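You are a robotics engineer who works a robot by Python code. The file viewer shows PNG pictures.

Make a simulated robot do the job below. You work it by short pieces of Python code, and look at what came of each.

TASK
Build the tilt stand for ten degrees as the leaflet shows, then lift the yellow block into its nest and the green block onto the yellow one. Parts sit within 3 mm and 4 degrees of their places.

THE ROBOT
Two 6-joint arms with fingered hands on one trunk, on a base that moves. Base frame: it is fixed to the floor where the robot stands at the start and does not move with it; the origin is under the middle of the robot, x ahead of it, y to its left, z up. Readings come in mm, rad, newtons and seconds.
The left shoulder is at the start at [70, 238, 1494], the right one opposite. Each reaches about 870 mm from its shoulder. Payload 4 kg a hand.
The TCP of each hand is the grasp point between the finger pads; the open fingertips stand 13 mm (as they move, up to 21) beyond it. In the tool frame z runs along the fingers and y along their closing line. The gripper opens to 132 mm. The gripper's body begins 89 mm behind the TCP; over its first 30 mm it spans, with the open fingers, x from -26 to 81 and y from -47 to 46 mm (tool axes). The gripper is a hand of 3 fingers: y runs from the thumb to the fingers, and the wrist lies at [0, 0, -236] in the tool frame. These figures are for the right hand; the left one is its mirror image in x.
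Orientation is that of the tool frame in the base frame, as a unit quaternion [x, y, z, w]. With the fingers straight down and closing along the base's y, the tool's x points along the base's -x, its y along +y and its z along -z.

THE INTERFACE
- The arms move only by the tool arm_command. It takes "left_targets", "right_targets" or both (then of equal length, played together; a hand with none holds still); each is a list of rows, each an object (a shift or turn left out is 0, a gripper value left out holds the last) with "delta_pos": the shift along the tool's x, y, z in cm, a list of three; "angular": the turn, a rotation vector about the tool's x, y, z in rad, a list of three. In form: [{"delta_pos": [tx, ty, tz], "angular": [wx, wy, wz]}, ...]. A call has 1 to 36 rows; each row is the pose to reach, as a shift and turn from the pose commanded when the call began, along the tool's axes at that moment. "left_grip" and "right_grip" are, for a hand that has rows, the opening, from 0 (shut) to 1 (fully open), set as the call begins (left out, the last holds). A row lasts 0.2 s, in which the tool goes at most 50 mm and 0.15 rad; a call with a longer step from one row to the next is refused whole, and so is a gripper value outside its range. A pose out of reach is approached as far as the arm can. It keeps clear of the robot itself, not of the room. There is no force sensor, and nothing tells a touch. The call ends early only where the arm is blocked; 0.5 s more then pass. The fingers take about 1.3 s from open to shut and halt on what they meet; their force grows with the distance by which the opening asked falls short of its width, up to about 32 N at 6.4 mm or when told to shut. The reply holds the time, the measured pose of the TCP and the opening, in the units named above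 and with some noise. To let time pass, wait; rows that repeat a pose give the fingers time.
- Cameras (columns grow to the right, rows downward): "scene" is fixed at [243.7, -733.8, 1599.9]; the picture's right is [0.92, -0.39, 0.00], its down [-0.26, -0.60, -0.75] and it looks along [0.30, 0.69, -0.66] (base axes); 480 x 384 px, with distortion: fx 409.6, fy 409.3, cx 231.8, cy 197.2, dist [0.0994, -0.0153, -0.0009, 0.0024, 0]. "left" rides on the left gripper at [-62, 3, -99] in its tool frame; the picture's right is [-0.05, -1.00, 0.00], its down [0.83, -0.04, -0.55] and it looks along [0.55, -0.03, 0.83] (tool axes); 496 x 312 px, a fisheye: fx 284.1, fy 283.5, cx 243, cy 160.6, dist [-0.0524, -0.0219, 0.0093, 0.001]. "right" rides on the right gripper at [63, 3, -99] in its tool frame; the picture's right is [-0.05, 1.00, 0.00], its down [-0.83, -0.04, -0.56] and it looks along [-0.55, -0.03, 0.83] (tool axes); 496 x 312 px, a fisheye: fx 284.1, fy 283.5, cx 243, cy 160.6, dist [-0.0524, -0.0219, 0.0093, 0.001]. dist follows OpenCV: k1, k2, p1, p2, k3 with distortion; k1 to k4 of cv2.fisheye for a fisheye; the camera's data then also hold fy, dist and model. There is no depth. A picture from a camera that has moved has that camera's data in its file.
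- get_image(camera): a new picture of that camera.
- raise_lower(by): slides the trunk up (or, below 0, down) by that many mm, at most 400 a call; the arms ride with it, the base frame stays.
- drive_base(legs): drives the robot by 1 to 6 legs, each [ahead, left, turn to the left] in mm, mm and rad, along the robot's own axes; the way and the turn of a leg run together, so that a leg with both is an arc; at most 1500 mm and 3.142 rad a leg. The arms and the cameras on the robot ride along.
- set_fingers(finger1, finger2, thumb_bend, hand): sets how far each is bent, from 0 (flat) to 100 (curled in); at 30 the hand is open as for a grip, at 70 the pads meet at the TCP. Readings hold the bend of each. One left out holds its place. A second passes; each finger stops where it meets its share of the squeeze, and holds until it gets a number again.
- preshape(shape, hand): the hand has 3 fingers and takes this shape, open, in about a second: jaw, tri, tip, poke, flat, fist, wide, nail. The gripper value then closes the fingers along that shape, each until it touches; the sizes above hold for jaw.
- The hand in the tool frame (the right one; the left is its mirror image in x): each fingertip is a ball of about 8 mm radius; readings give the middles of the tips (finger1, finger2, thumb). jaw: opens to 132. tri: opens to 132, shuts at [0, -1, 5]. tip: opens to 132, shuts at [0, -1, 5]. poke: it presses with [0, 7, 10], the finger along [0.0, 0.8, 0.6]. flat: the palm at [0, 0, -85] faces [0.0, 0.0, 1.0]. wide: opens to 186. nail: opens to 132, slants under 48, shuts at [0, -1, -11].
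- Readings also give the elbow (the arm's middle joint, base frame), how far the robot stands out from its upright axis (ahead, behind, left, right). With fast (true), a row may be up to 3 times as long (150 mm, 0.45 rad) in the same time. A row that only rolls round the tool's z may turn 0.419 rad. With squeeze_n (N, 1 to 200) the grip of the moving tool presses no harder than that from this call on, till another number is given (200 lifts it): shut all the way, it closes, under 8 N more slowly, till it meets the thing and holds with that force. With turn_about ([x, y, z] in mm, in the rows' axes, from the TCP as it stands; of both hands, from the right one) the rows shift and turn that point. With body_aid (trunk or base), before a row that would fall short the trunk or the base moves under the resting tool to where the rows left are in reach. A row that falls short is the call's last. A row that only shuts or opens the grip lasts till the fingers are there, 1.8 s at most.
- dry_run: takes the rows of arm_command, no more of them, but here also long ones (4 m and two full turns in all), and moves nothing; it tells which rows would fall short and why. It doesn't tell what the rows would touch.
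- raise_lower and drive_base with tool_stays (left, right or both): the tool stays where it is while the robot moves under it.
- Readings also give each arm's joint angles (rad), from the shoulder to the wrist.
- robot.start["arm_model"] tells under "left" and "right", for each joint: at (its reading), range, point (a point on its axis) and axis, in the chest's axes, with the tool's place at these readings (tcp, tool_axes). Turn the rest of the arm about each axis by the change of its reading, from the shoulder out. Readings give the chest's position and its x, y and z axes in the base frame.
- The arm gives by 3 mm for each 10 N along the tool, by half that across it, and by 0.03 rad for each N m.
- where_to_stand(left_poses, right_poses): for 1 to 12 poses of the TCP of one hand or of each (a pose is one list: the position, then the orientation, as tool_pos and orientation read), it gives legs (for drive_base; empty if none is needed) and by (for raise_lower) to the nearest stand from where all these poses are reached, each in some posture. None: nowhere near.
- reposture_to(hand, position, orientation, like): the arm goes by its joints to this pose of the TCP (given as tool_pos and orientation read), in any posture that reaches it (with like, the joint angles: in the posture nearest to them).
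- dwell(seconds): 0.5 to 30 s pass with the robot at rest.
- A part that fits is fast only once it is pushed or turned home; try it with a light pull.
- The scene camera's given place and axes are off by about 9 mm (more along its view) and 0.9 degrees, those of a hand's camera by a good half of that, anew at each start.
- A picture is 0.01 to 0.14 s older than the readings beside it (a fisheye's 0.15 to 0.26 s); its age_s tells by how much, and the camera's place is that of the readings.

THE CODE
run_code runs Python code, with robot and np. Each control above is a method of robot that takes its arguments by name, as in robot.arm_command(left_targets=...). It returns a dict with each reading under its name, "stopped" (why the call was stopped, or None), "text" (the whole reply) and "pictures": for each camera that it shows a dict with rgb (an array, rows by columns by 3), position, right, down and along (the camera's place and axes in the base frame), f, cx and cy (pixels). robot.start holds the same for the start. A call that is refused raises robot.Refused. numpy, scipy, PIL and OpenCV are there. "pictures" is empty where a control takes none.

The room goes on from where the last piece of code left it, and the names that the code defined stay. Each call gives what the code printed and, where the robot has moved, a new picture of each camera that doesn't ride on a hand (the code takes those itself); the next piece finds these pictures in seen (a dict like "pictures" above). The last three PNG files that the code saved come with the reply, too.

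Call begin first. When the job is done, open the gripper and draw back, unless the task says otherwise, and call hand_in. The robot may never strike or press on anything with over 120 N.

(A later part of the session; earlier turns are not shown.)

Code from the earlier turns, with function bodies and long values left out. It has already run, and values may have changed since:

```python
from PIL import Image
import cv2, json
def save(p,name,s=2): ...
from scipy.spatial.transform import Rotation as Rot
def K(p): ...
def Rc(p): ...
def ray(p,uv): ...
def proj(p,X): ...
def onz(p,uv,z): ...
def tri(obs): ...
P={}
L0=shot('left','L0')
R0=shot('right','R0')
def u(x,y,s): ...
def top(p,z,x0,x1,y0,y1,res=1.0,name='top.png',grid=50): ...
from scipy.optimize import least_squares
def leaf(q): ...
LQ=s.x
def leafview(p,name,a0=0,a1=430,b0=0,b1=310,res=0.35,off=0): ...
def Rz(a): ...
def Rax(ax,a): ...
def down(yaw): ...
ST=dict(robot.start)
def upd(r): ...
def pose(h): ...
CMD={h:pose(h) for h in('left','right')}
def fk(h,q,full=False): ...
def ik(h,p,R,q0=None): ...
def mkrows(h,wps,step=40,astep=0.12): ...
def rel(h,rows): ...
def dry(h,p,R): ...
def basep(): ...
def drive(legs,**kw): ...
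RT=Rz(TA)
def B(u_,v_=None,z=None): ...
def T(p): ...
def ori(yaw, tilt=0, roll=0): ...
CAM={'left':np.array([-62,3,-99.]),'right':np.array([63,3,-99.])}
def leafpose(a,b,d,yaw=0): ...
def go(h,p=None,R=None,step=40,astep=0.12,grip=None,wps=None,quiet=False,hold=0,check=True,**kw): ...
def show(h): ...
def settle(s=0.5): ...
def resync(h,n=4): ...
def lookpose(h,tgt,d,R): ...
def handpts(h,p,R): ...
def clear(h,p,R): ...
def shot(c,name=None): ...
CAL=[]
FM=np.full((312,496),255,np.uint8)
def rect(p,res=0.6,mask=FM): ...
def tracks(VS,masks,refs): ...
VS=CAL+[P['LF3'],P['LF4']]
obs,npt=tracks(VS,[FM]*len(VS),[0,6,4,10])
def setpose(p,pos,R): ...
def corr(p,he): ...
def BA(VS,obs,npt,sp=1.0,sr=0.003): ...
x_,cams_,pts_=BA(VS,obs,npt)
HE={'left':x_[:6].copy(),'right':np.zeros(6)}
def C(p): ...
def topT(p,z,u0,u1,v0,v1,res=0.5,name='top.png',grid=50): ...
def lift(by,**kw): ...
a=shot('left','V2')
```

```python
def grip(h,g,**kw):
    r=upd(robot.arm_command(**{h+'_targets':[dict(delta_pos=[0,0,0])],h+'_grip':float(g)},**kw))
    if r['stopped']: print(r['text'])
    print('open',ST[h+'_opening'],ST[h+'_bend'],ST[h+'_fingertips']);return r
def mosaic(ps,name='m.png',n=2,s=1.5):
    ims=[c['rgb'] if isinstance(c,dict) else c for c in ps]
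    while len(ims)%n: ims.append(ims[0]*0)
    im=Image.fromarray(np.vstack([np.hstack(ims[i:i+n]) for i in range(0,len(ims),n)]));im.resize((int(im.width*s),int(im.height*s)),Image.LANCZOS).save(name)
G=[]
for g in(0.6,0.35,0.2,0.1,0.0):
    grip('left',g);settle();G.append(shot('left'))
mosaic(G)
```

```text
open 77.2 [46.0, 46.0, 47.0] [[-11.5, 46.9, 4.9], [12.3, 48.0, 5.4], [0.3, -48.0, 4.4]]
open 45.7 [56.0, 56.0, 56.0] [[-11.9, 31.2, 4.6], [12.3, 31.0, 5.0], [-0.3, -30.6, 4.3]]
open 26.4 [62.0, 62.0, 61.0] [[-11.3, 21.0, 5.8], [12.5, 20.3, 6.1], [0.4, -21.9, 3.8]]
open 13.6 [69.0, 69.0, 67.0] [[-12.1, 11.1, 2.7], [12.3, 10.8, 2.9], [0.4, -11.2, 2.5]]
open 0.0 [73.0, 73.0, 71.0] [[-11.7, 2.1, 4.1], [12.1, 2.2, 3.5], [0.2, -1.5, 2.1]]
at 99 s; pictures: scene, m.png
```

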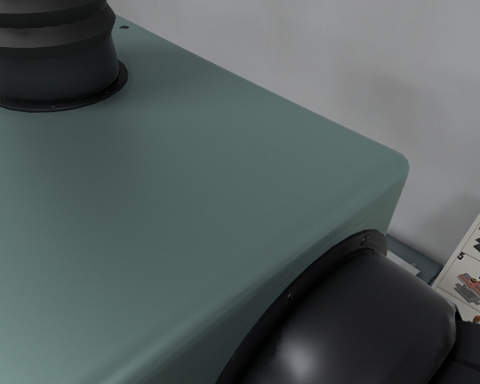

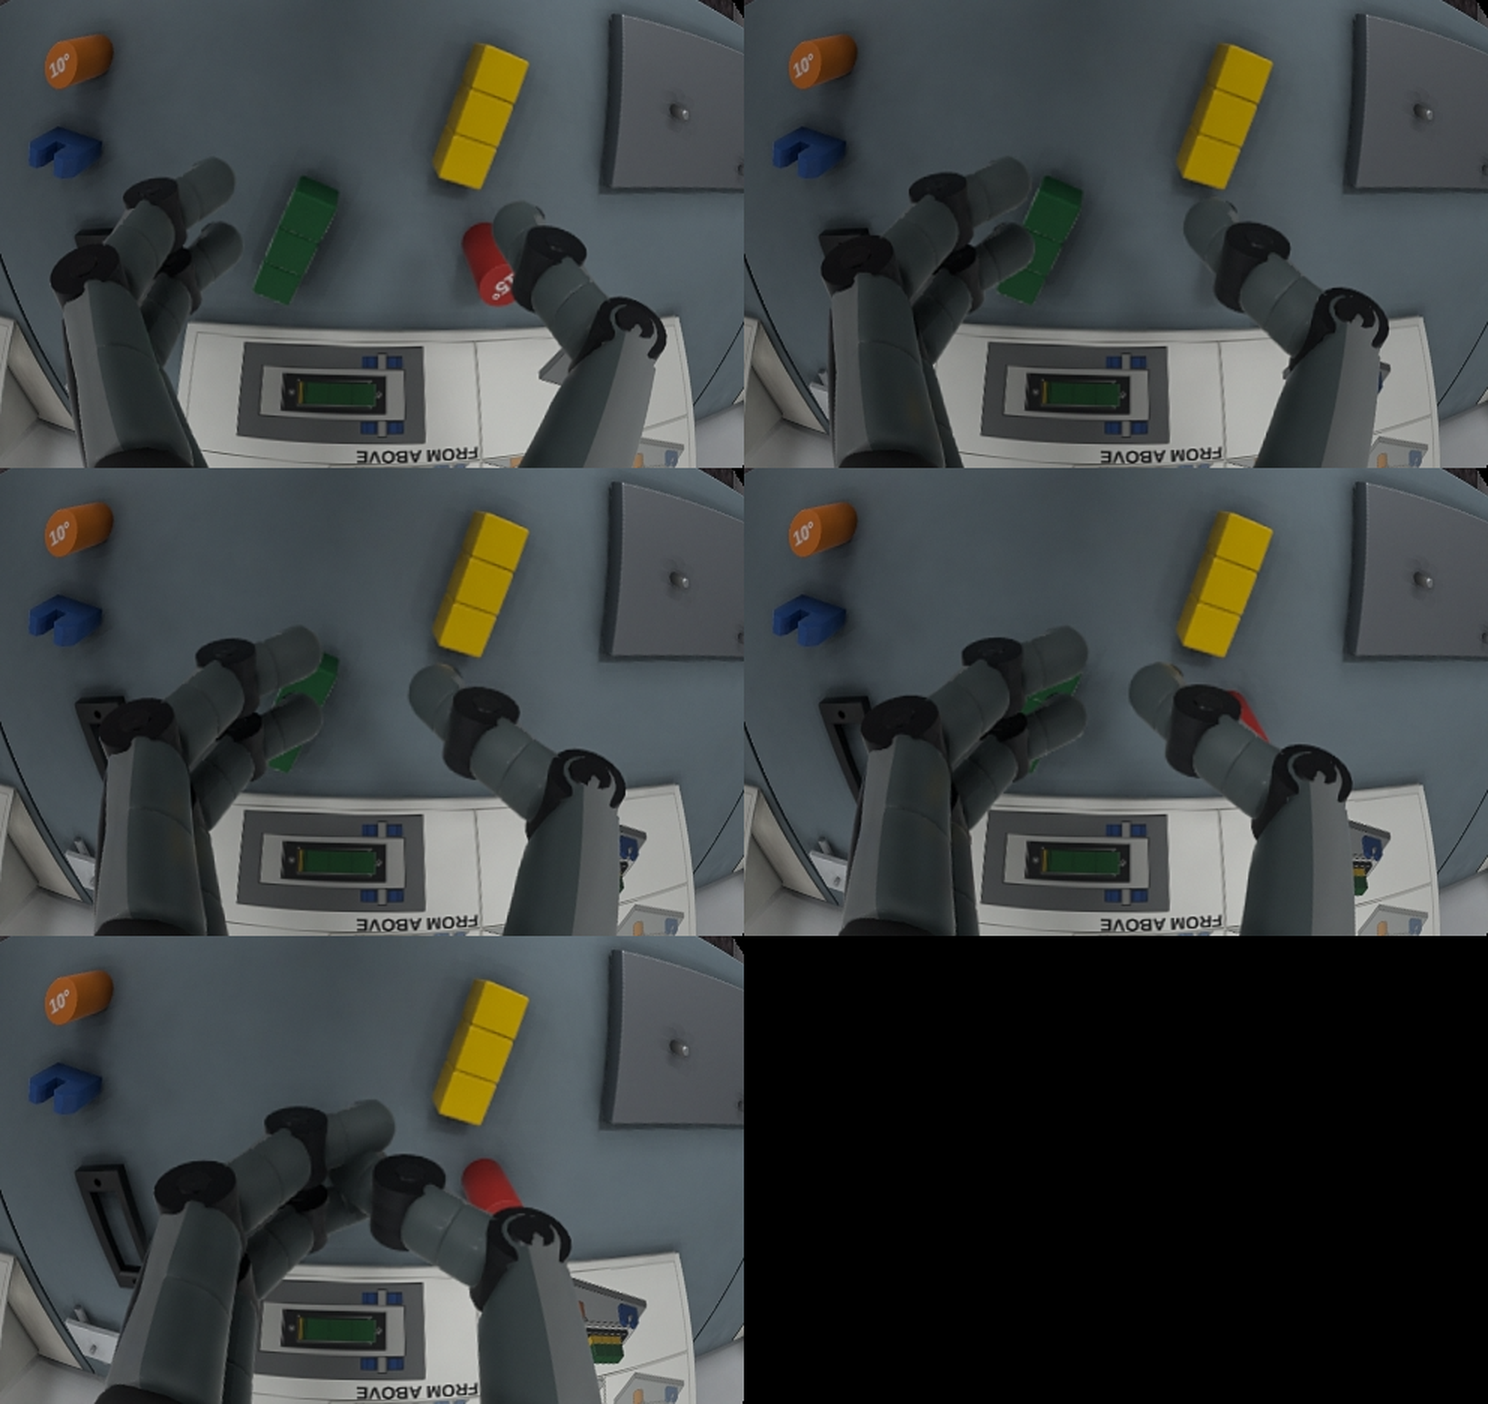

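```python
print([g['tips'].tolist() for g in G][2:4])
def drive(legs,**kw):
    b0=basep();old=dict(CMD)
    r=upd(robot.drive_base(legs=legs,**kw))
    if r['stopped']: print('STOPPED',r['text'])
    bs=[]
    for i in range(3): settle();bs.append(basep())
    for h in CMD: CMD[h]=pose(h)
    print('base',T([*basep()[:2],0]),np.degrees(basep()[2]),'chest',T(ST['chest position']));return r
def goto_base(u_,v_,hd=20,**kw):
    b=basep();t=B(u_,v_,0);d=Rz(-np.degrees(b[2]))@(t-np.array([b[0],b[1],0]));da=np.radians(hd)-b[2]
    legs=[[float(d[0]),float(d[1]),0.]] if np.hypot(d[0],d[1])>3 else []
    if abs(da)>0.02: legs.append([0,0,float(da)])
    return drive(legs,**kw)
grip('left',1.0)
go('left',B(440,-312,950),ori(-180,0))
goto_base(0,-285);lift(70)
go('left',B(400,-45,930),ori(-180,-5));settle();a=shot('left','B0')
go('left',B(400,-20,910),ori(-90,0));settle();b=shot('left','B1')
go('left',B(400,30,910),ori(0,0));settle();c=shot('left','B2')
go('left',B(440,80,920),ori(-90,0));settle();d=shot('left','B3')
mosaic([a,b,c,d])
topT(C(a),812,300,550,-200,160,0.3)
```

```text
[[[-12.1, 21.7, 5.7], [12.2, 21.1, 4.3], [0.4, -21.9, 3.8]], [[-12.4, 13.6, 5.0], [11.7, 14.1, 5.1], [-0.4, -15.6, 3.7]]]
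open 132.0 [30.0, 30.0, 30.0] [[-12.4, 73.3, 6.1], [12.2, 73.0, 6.5], [-0.2, -75.5, 3.0]]
left T [ 438.48 -313.05  948.7 ] err [-1.52 -1.05 -1.3 ] rot [-0.   -0.   -0.19] open 132.0 q [0.096, 0.016, 0.0, 1.824, 0.017, -1.92, -1.559]
base [   0.38 -291.93    0.  ] 19.423269254934908 chest [   5.06 -289.59 1421.7 ]
chest [   3.75 -291.14 1492.5 ]
left T [399.37 -43.31 928.  ] err [-0.63  1.69 -2.  ] rot [-0.04  0.13 -0.28] open 132.0 q [-0.012, 0.04, 0.0, 1.658, 0.044, -1.731, -1.559]
left T [400.24 -19.89 909.3 ] err [ 0.24  0.11 -0.7 ] rot [-0.07  0.09  0.11] open 132.0 q [-0.07, 0.119, 0.0, 1.656, 0.119, -1.587, 0.024]
left T [398.93  30.61 909.2 ] err [-1.07  0.61 -0.8 ] rot [ 0.04  0.23 -0.19] open 132.0 q [-0.073, 0.264, 0.0, 1.628, 0.26, -1.555, 1.593]
left T [439.62  80.71 920.3 ] err [-0.38  0.71  0.3 ] rot [ 0.  -0.  -0.3] open 132.0 q [0.059, 0.368, 0.0, 1.471, 0.368, -1.536, -0.03]
at 119 s; pictures: scene, m.png, top.png
```

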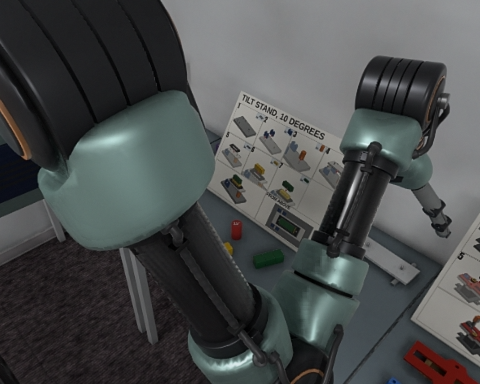

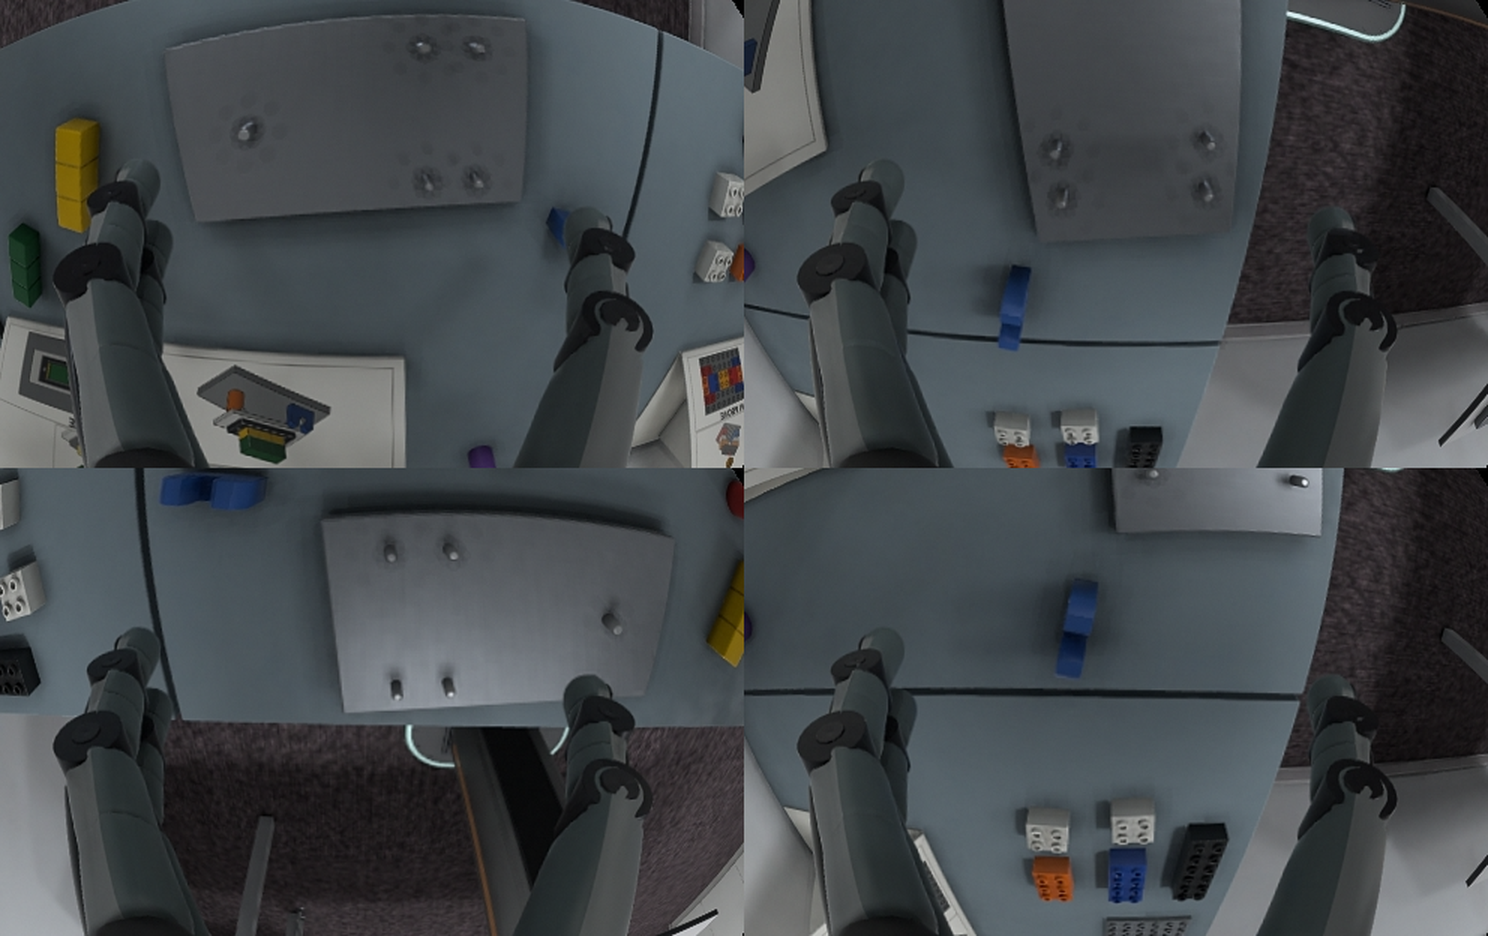

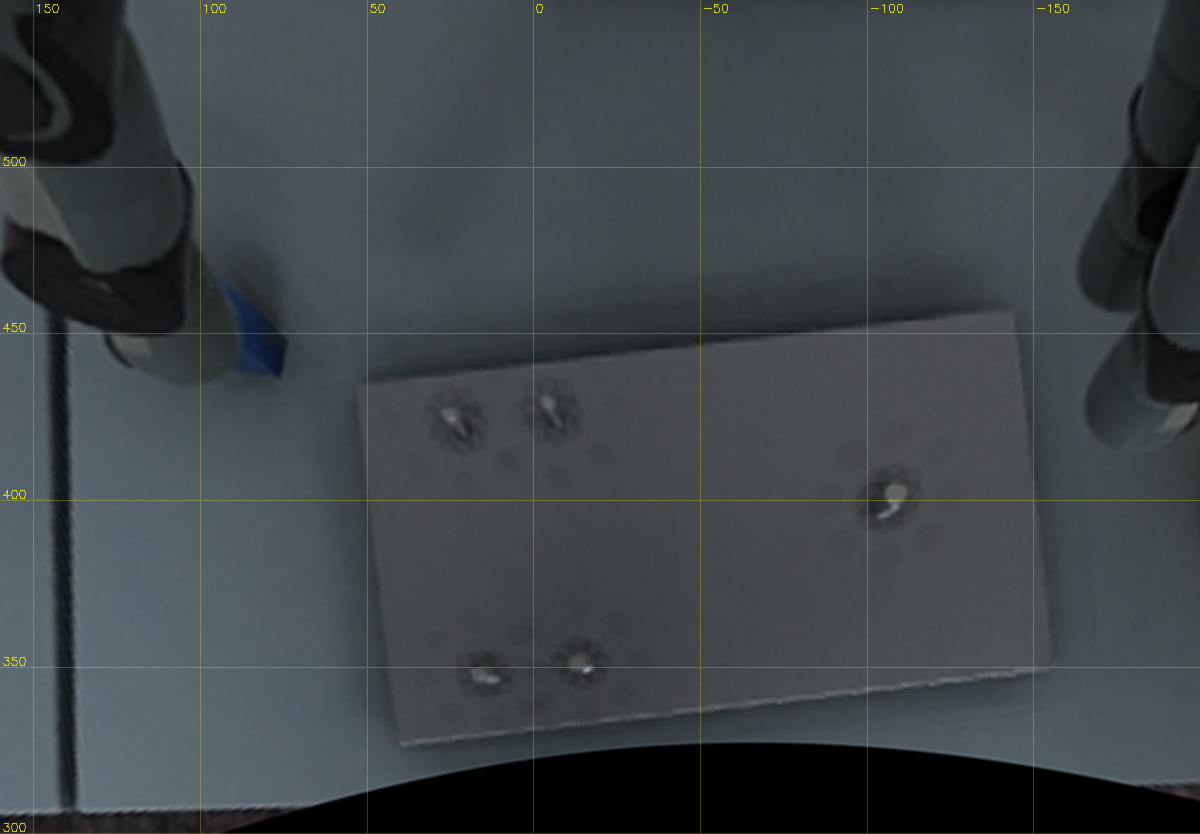

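```python
def crop(p,x0,y0,w,h,s=6,name=None,lines=None,pts=None,gain=1.0,tick=10):
    im=p['rgb'] if isinstance(p,dict) else p
    M=np.array([[s,0,-x0*s],[0,s,-y0*s]],float)
    o=cv2.warpAffine(im,M,(int(w*s),int(h*s)),flags=cv2.INTER_CUBIC)
    o=np.clip(o.astype(float)*gain,0,255).astype(np.uint8)
    for x in range(int(np.ceil(x0/tick)*tick),int(x0+w),tick):
        X=int((x-x0)*s);cv2.line(o,(X,0),(X,6),(255,255,0),1)
        if x%(2*tick)==0: cv2.putText(o,str(x),(X-10,18),0,0.4,(255,255,0),1)
    for y in range(int(np.ceil(y0/tick)*tick),int(y0+h),tick):
        Y=int((y-y0)*s);cv2.line(o,(0,Y),(6,Y),(255,255,0),1)
        if y%(2*tick)==0: cv2.putText(o,str(y),(8,Y+4),0,0.4,(255,255,0),1)
    for L in (lines or []):
        col=(255,60,60)
        if isinstance(L,tuple): L,col=L
        q=((np.array(L)-[x0,y0])*s*16).astype(np.int32);cv2.polylines(o,[q],False,col,1,cv2.LINE_AA,4)
    if pts is not None:
        for q in np.array(pts).reshape(-1,2): cv2.circle(o,tuple(((q-[x0,y0])*s*16).astype(int)),20,(255,0,255),-1,cv2.LINE_AA,4)
    if name: Image.fromarray(o).save(name)
    return o
crop(P['B2'],200,10,260,170,6,'a.png',gain=1.3);crop(P['B0'],100,0,270,160,6,'b.png',gain=1.8);crop(P['B1'],160,60,190,180,6,'c.png',gain=1.8);
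```

```text
at 119 s; pictures: a.png, b.png, c.png
```

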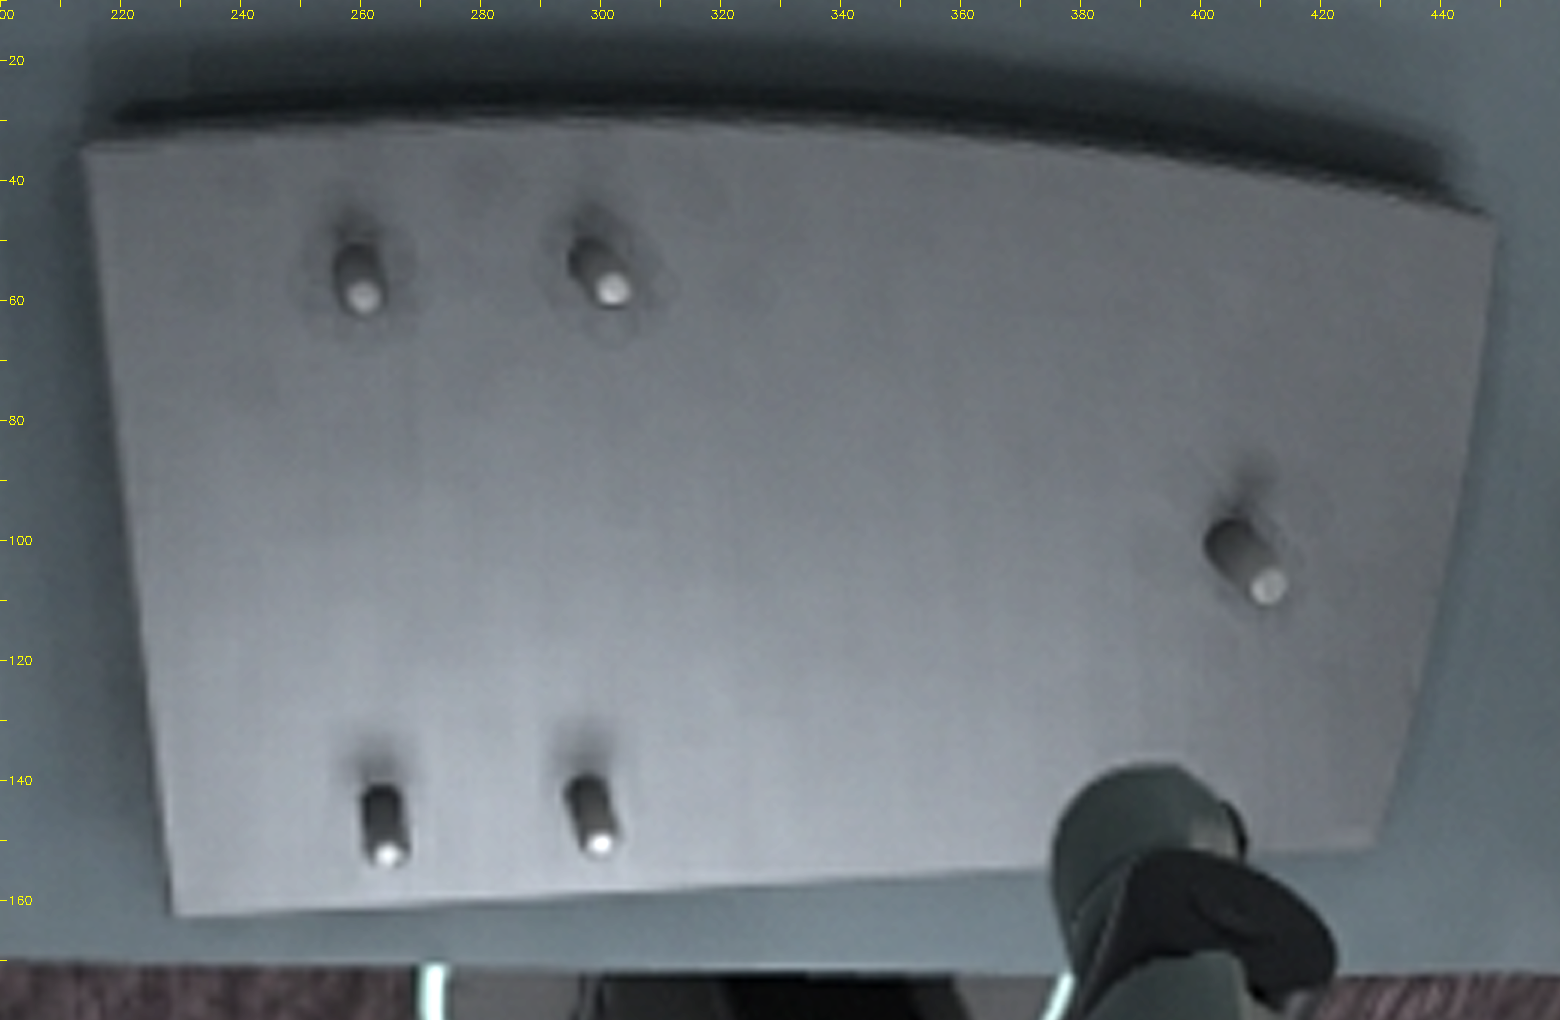

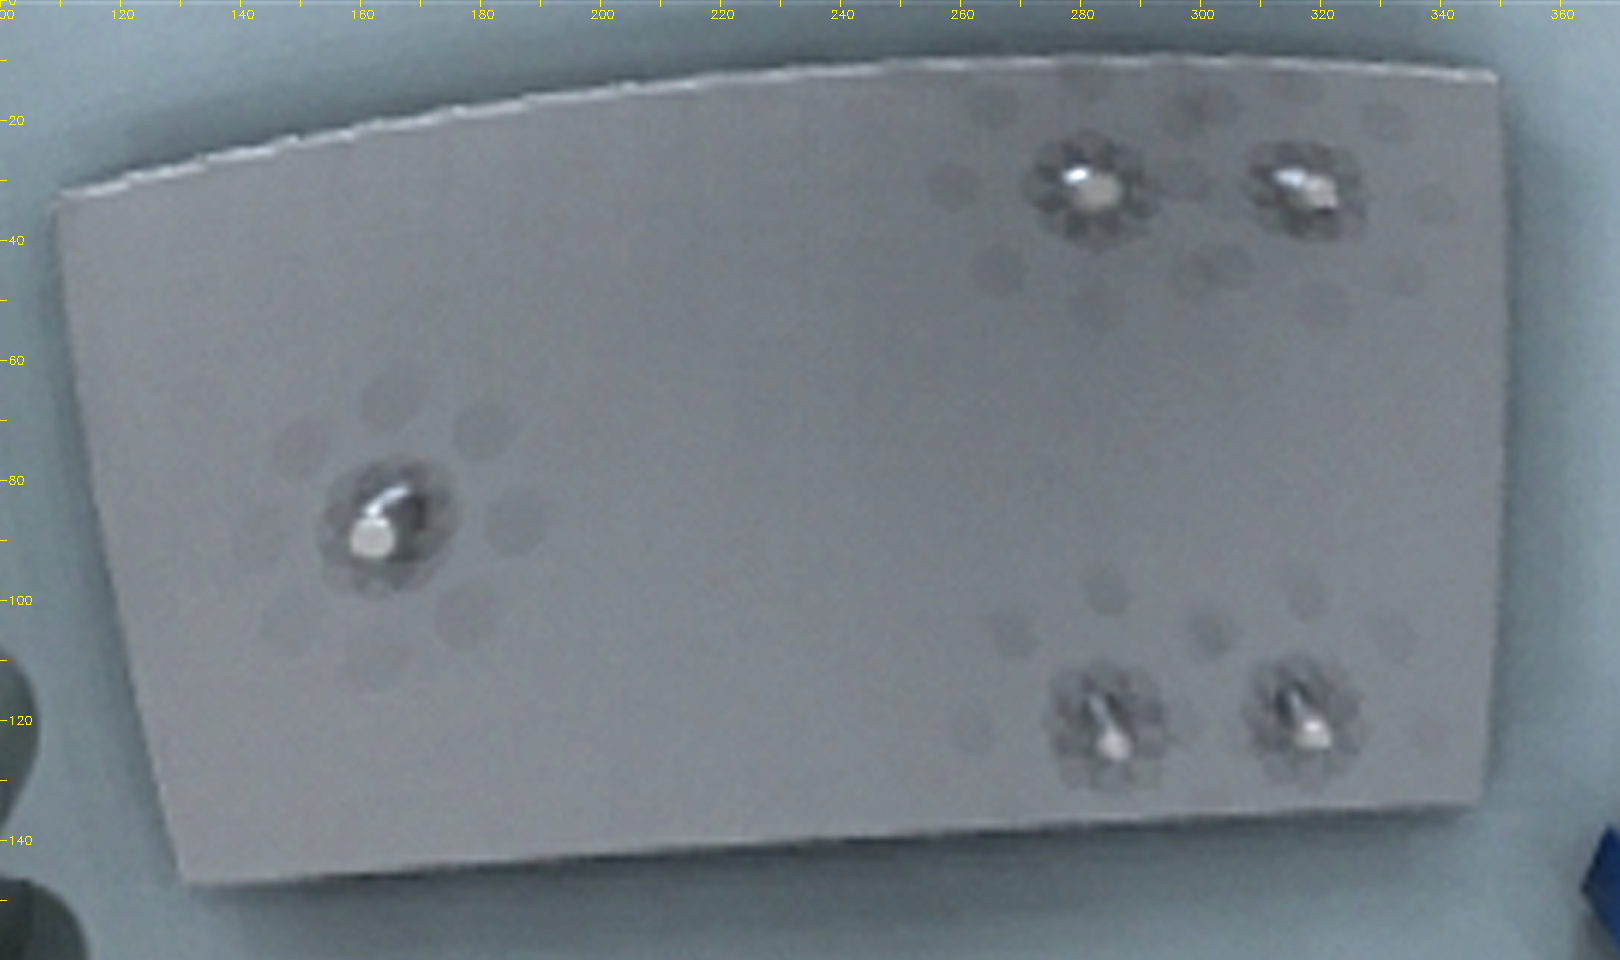

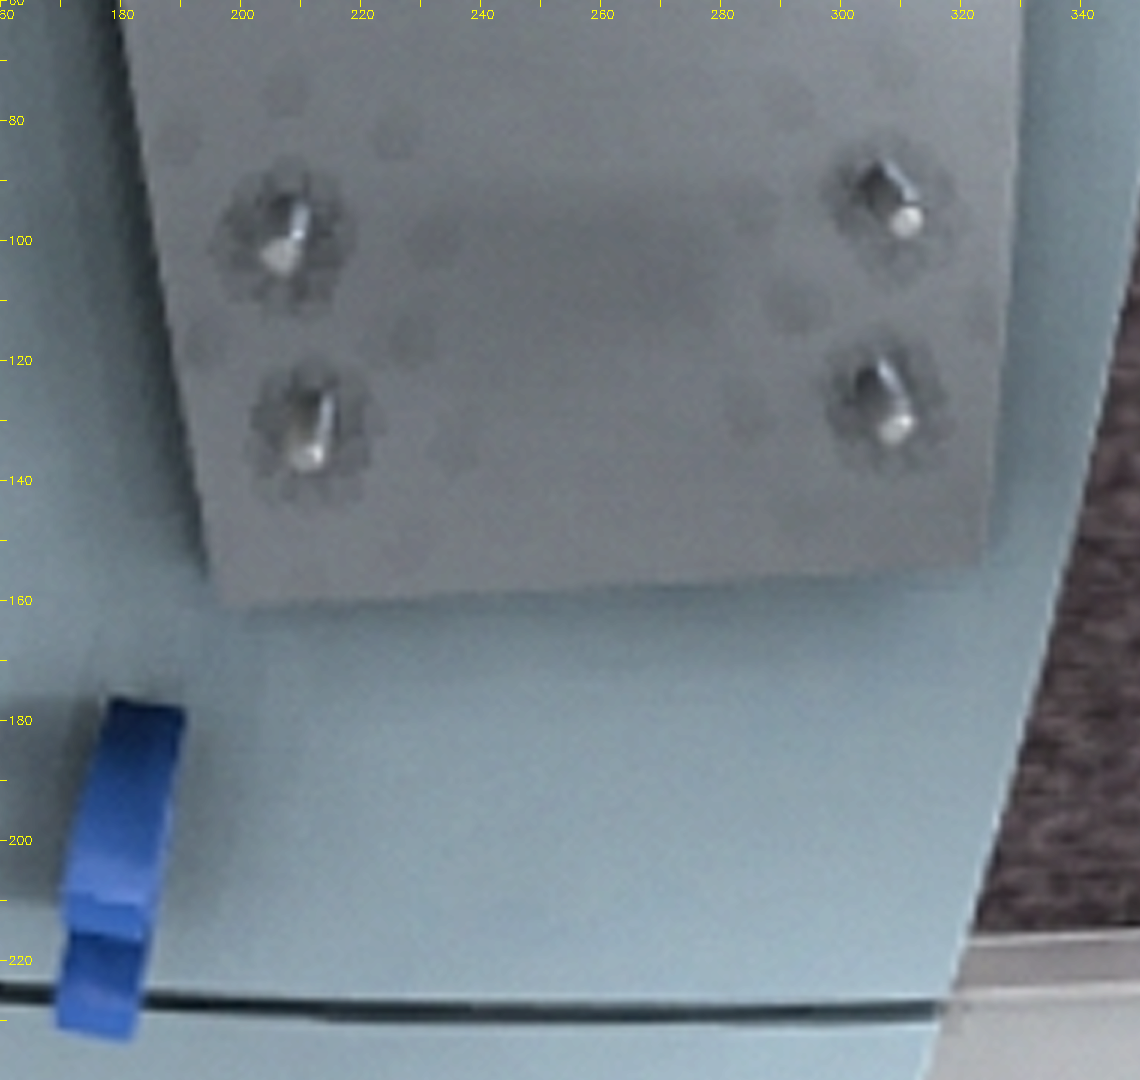

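```python
def CT(p):
    q=C(p);return setpose(q,T(q['position']),RT.T@Rc(q))
def cp(x0,y0,s,d): return {k:np.array([x0+v[0]/s,y0+v[1]/s]) for k,v in d.items()}
def fitpts(model,x0,views,sp=1.0,sr=0.003,spx=0.3,prior=None,verbose=True):
    n=len(x0)
    def cams(x): return [corr(c,x[n+6*j:n+6*j+6]) for j,(c,o) in enumerate(views)]
    def f(x):
        M=model(x[:n]);r=[]
        for c,(c0,o) in zip(cams(x),views):
            ks=list(o);r.append(((proj(c,[M[k] for k in ks])-np.array([o[k] for k in ks]))/spx).ravel())
        r.append((x[n:].reshape(-1,6)/np.array([sp]*3+[sr]*3)).ravel())
        if prior is not None: r.append((x[:n]-np.array(x0))/np.array(prior))
        return np.concatenate(r)
    s=least_squares(f,np.r_[x0,np.zeros(6*len(views))],loss='soft_l1',x_scale='jac')
    if verbose:
        m=2*sum(len(o) for c,o in views);print('x',s.x[:n],'\nsd',np.sqrt(np.diag(np.linalg.pinv(s.jac.T@s.jac)))[:n],'rms px',(s.fun[:m]*spx).std())
        d=s.x[n:].reshape(-1,6);print(np.c_[d[:,:3],np.degrees(d[:,3:])])
    return s.x[:n],cams(s.x)
def platem(q):
    u_,v_,z,yaw,L,W,x1,x2,yp,xp,h1,h2=q
    d=dict(fh=(-L/2,W/2,0),fp=(L/2,W/2,0),nh=(-L/2,-W/2,0),np=(L/2,-W/2,0),fo=(x1,yp,h1),fi=(x2,yp,h1),no=(x1,-yp,h1),ni=(x2,-yp,h1),post=(xp,0,h2))
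    R=Rz(yaw);return {k:R@np.array(v)+[u_,v_,z] for k,v in d.items()}
oB2=cp(200,10,6,dict(fh=(83,147),fp=(1497,222),nh=(173,916),np=(1374,847),fo=(363,296),fi=(613,288),no=(387,854),ni=(599,844),post=(1268,585)))
oB0=cp(100,0,6,dict(np=(58,200),nh=(1499,77),fh=(1482,801),fp=(183,884),post=(372,539),ni=(1101,191),no=(1319,192),fi=(1114,746),fo=(1314,735)))
oB1=cp(160,60,6,dict(fh=(215,609),nh=(983,564),fi=(280,257),fo=(308,457),ni=(906,220),no=(895,428)))
PL,cc=fitpts(platem,[392,-50,812,-83,200,110,-70,-40,37,55,12,14],[(CT(P['B2']),oB2),(CT(P['B0']),oB0),(CT(P['B1']),oB1)])
print(platem(PL))
go('left',B(430,95,885),ori(-180,10));settle();a=shot('left','K0')
go('left',B(470,95,900),ori(0,-12));settle();b=shot('left','K1')
mosaic([a,b])
```

```text
x [391.47 -52.13 813.24 -83.38 196.98 107.52 -68.22 -40.74  36.51  52.8   13.79  14.72] 
sd [0.76 0.83 2.44 0.13 2.25 1.19 0.76 0.5  0.39 0.71 0.49 0.73] rms px 0.31358758735493886
[[ 0.32 -0.02 -1.13 -0.28  0.02 -0.06]
 [-0.1  -0.13 -0.1   0.03 -0.11 -0.06]
 [ 0.28 -0.01  1.17  0.03  0.06  0.09]]
{'fh': array([433.51,  51.91, 813.24]), 'fp': array([ 456.23, -143.76,  813.24]), 'nh': array([326.7 ,  39.5 , 813.24]), 'np': array([ 349.43, -156.16,  813.24]), 'fo': array([419.86,  19.85, 827.02]), 'fi': array([423.03,  -7.45, 827.02]), 'no': array([347.33,  11.42, 827.02]), 'ni': array([350.5 , -15.87, 827.02]), 'post': array([ 397.56, -104.57,  827.96])}
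left T [429.87  96.92 885.7 ] err [-0.13  1.92  0.7 ] rot [ 0.14  0.19 -0.1 ] open 132.0 q [-0.087, 0.415, 0.0, 1.487, 0.419, -1.232, -1.595]
Traceback (most recent call last):
  File "code22", line 30, in <module>
    go('left',B(470,95,900),ori(0,-12));settle();b=shot('left','K1')
    ~~^^^^^^^^^^^^^^^^^^^^^^^^^^^^^^^^^
  File "code12", line 12, in go
    raise RuntimeError('dry: '+d['text'])
RuntimeError: dry: left hand would fall short: row 12, 13, 14, 15, 16, 17, 18, 19, 20, 21, 22 (row 12: joint 6 at its end (1 is at the shoulder); short by 2.0 mm and 0.122 rad; another posture of the arm reaches the last pose; with body_aid the robot looks for a place from which the rows are in reach)
left fingertips at the last pose, as now bent (base frame): [[349.0, 300.0, 889.0], [334.0, 282.0, 894.0], [462.0, 202.0, 892.0]]
at 123 s; pictures: scene
```

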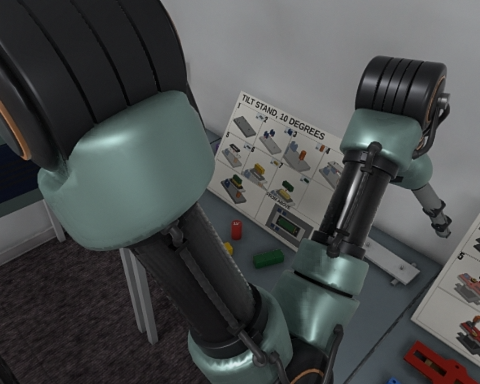

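```python
go('left',wps=[(B(450,95,900),ori(-90,0)),(B(470,95,900),ori(0,-12))]);settle();b=shot('left','K1')
mosaic([P['K0'],b])
def camtool(h,he=None):
    # corrected camera in the tool frame
    if h=='left': R=np.array([[-.0526,-.9986,0],[.8314,-.0445,-.5539],[.5532,-.0279,.8326]]).T
    else: R=np.array([[-.0526,.9986,0],[-.8314,-.0445,-.5539],[-.5532,-.0279,.8326]]).T
    p=dict(L0 if h=='left' else R0);p=setpose(p,CAMT[h],CAMR[h]);return corr(p,HE[h] if he is None else he)
allL=[p for p in P.values() if p.get('hand')=='left']+G
CAMT={'left':np.mean([p['tR'].T@(p['position']-p['tp']) for p in allL],0),'right':CAM['right']}
CAMR={'left':Rot.from_matrix([p['tR'].T@Rc(p) for p in allL]).mean().as_matrix()}
print(CAMT,np.round(CAMR['left'],4).tolist())
CAMT['left']=np.array([-62.4,3.1,-99.])
def ball(c,X,r):
    X=np.array(X,float);d=X-c['position'];D=np.linalg.norm(d);d/=D;e1=np.cross(d,[0.3,1,0.1]);e1/=np.linalg.norm(e1);e2=np.cross(d,e1)
    t=np.linspace(0,2*np.pi,50)[:,None];rr=r*np.sqrt(1-r*r/D/D)
    return proj(c,X-d*r*r/D+rr*(np.cos(t)*e1+np.sin(t)*e2))
ct=camtool('left')
o=[crop(g,100,90,300,110,5,lines=[ball(ct,t,8) for t in g['tips']],gain=1.6) for g in G[:3]]
Image.fromarray(np.vstack(o)).save('a.png')
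```

```text
left T [468.81  95.41 898.5 ] err [-1.19  0.41 -1.5 ] rot [-0.33 -0.04  0.08] open 132.0 q [0.377, 0.302, 0.0, 0.983, 0.258, -1.59, 1.415]
{'left': array([-62.44,   3.01, -99.1 ]), 'right': array([ 63.,   3., -99.])} [[-0.0525, 0.8308, 0.554], [-0.9986, -0.0437, -0.029], [0.0001, -0.5548, 0.832]]
at 129 s; pictures: scene, m.png, a.png
```

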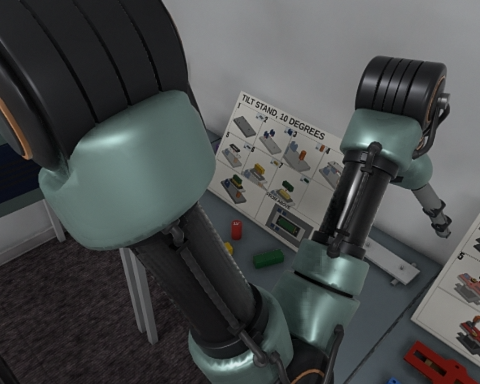

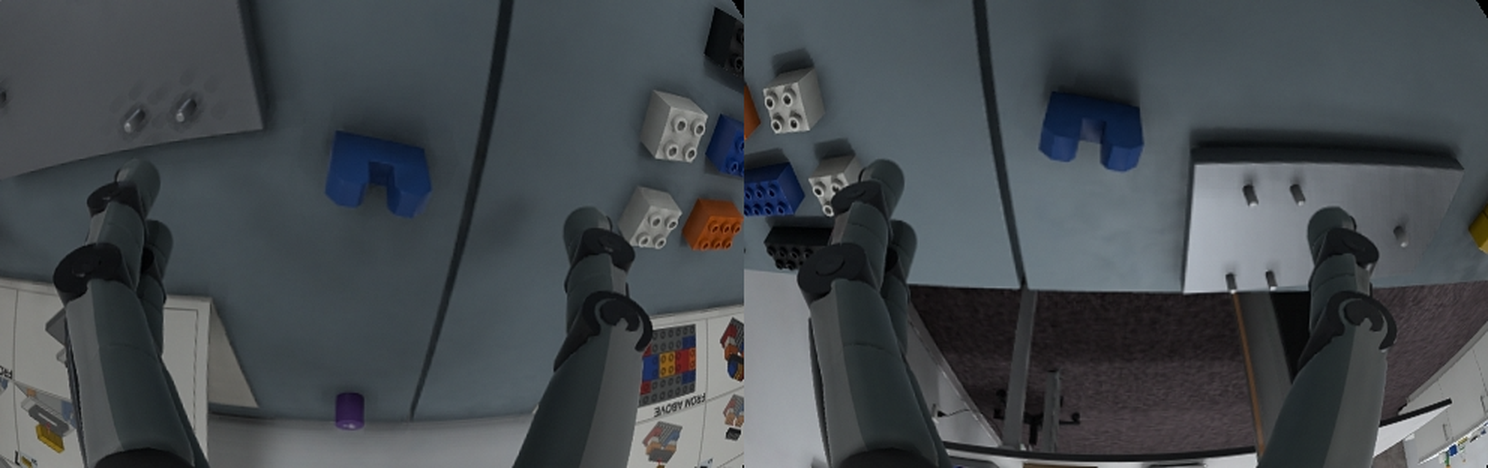

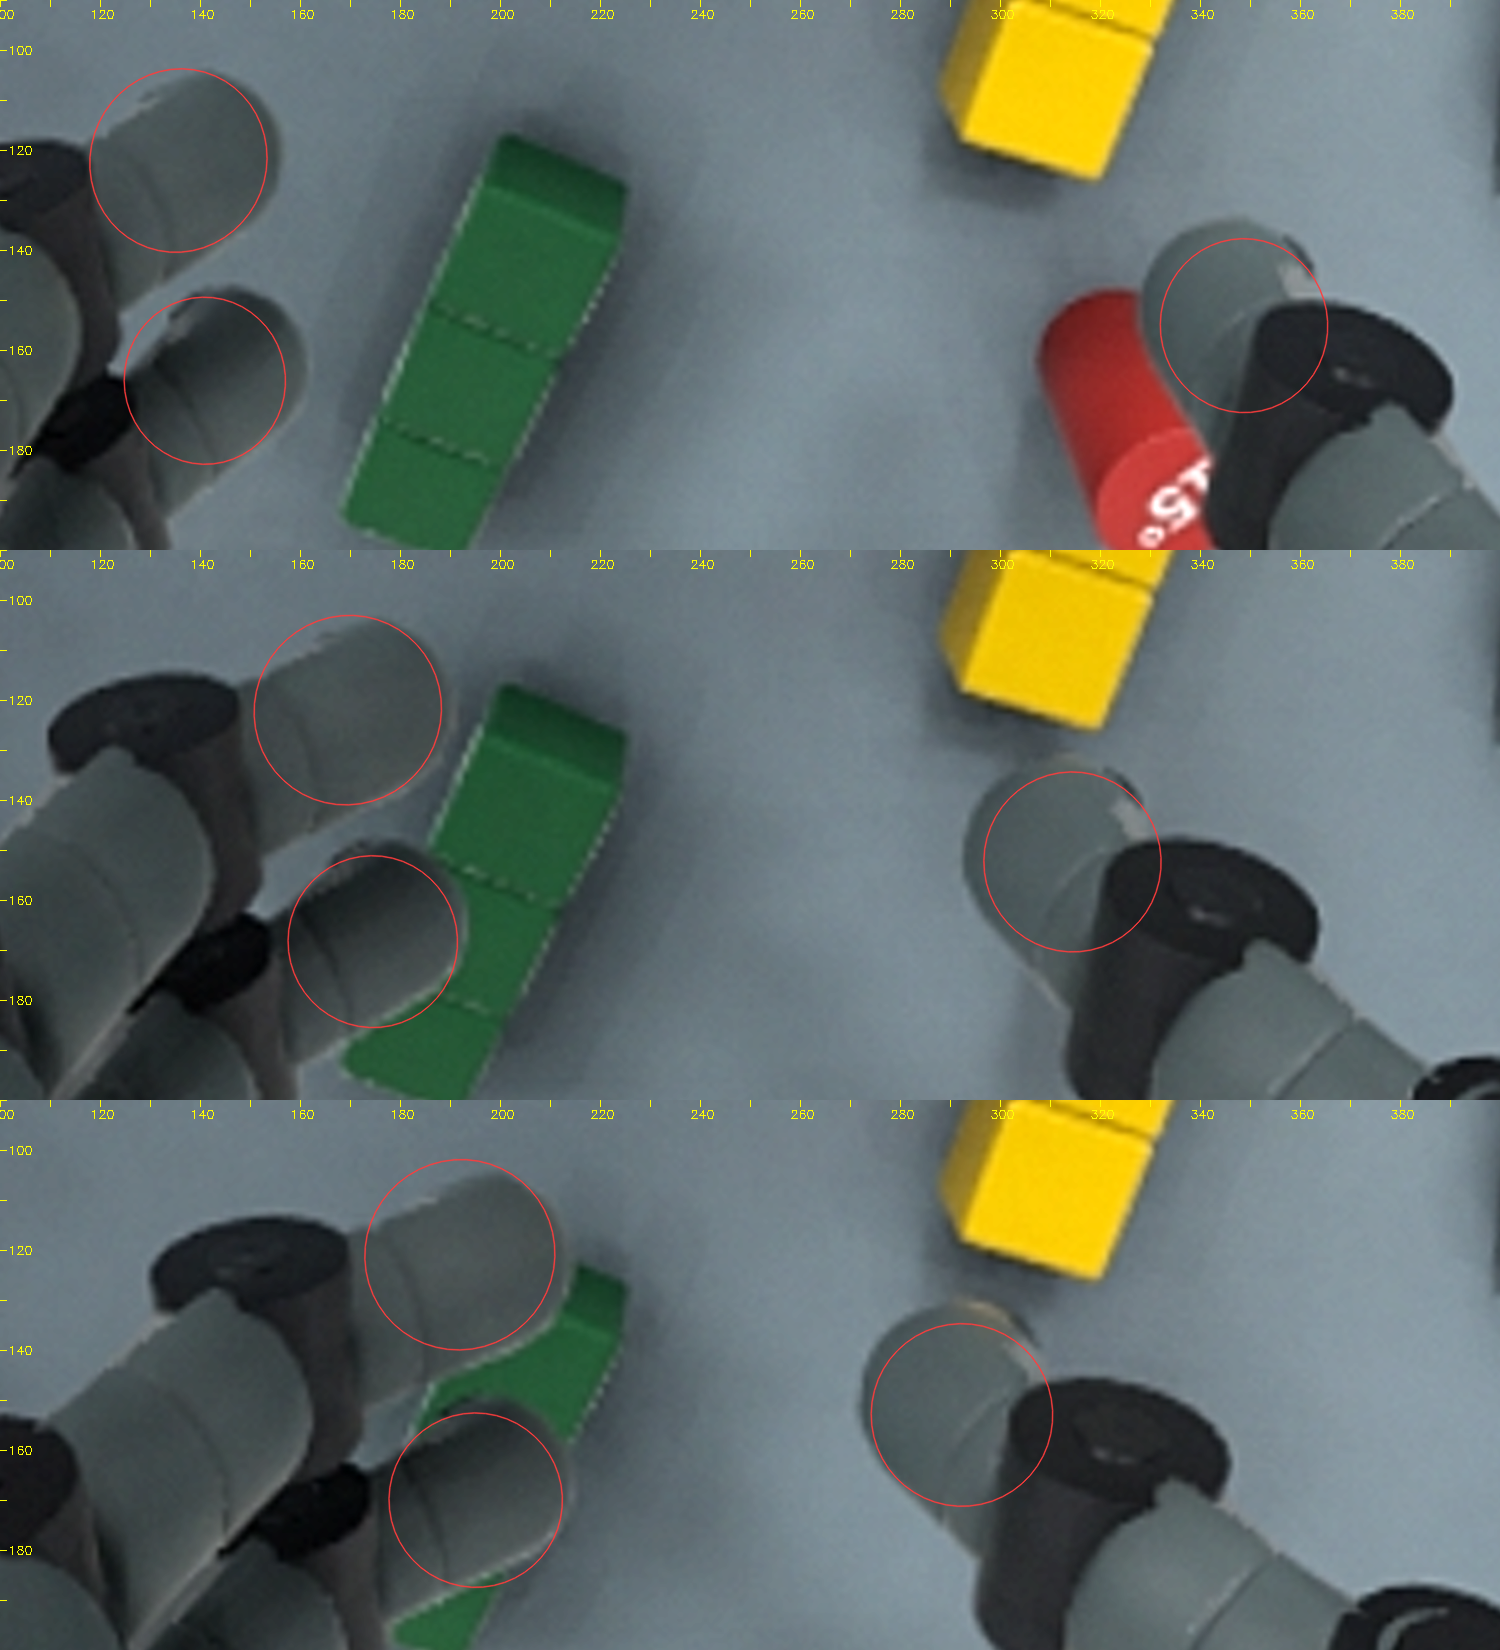

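```python
a=crop(P['K0'],205,75,95,80,8,gain=2);b=crop(P['K1'],185,48,95,80,8,gain=2);c=crop(P['B3'],175,65,95,80,8,gain=2);d=crop(P['B1'],135,165,95,80,8,gain=2)
mosaic([a,b,c,d],s=1)
a=crop(P['K1'],285,75,211,130,7,'a.png',gain=1.3);a=crop(P['K0'],0,0,200,130,7,'b.png',gain=1.8)
```

```text
at 129 s; pictures: m.png, a.png, b.png
```

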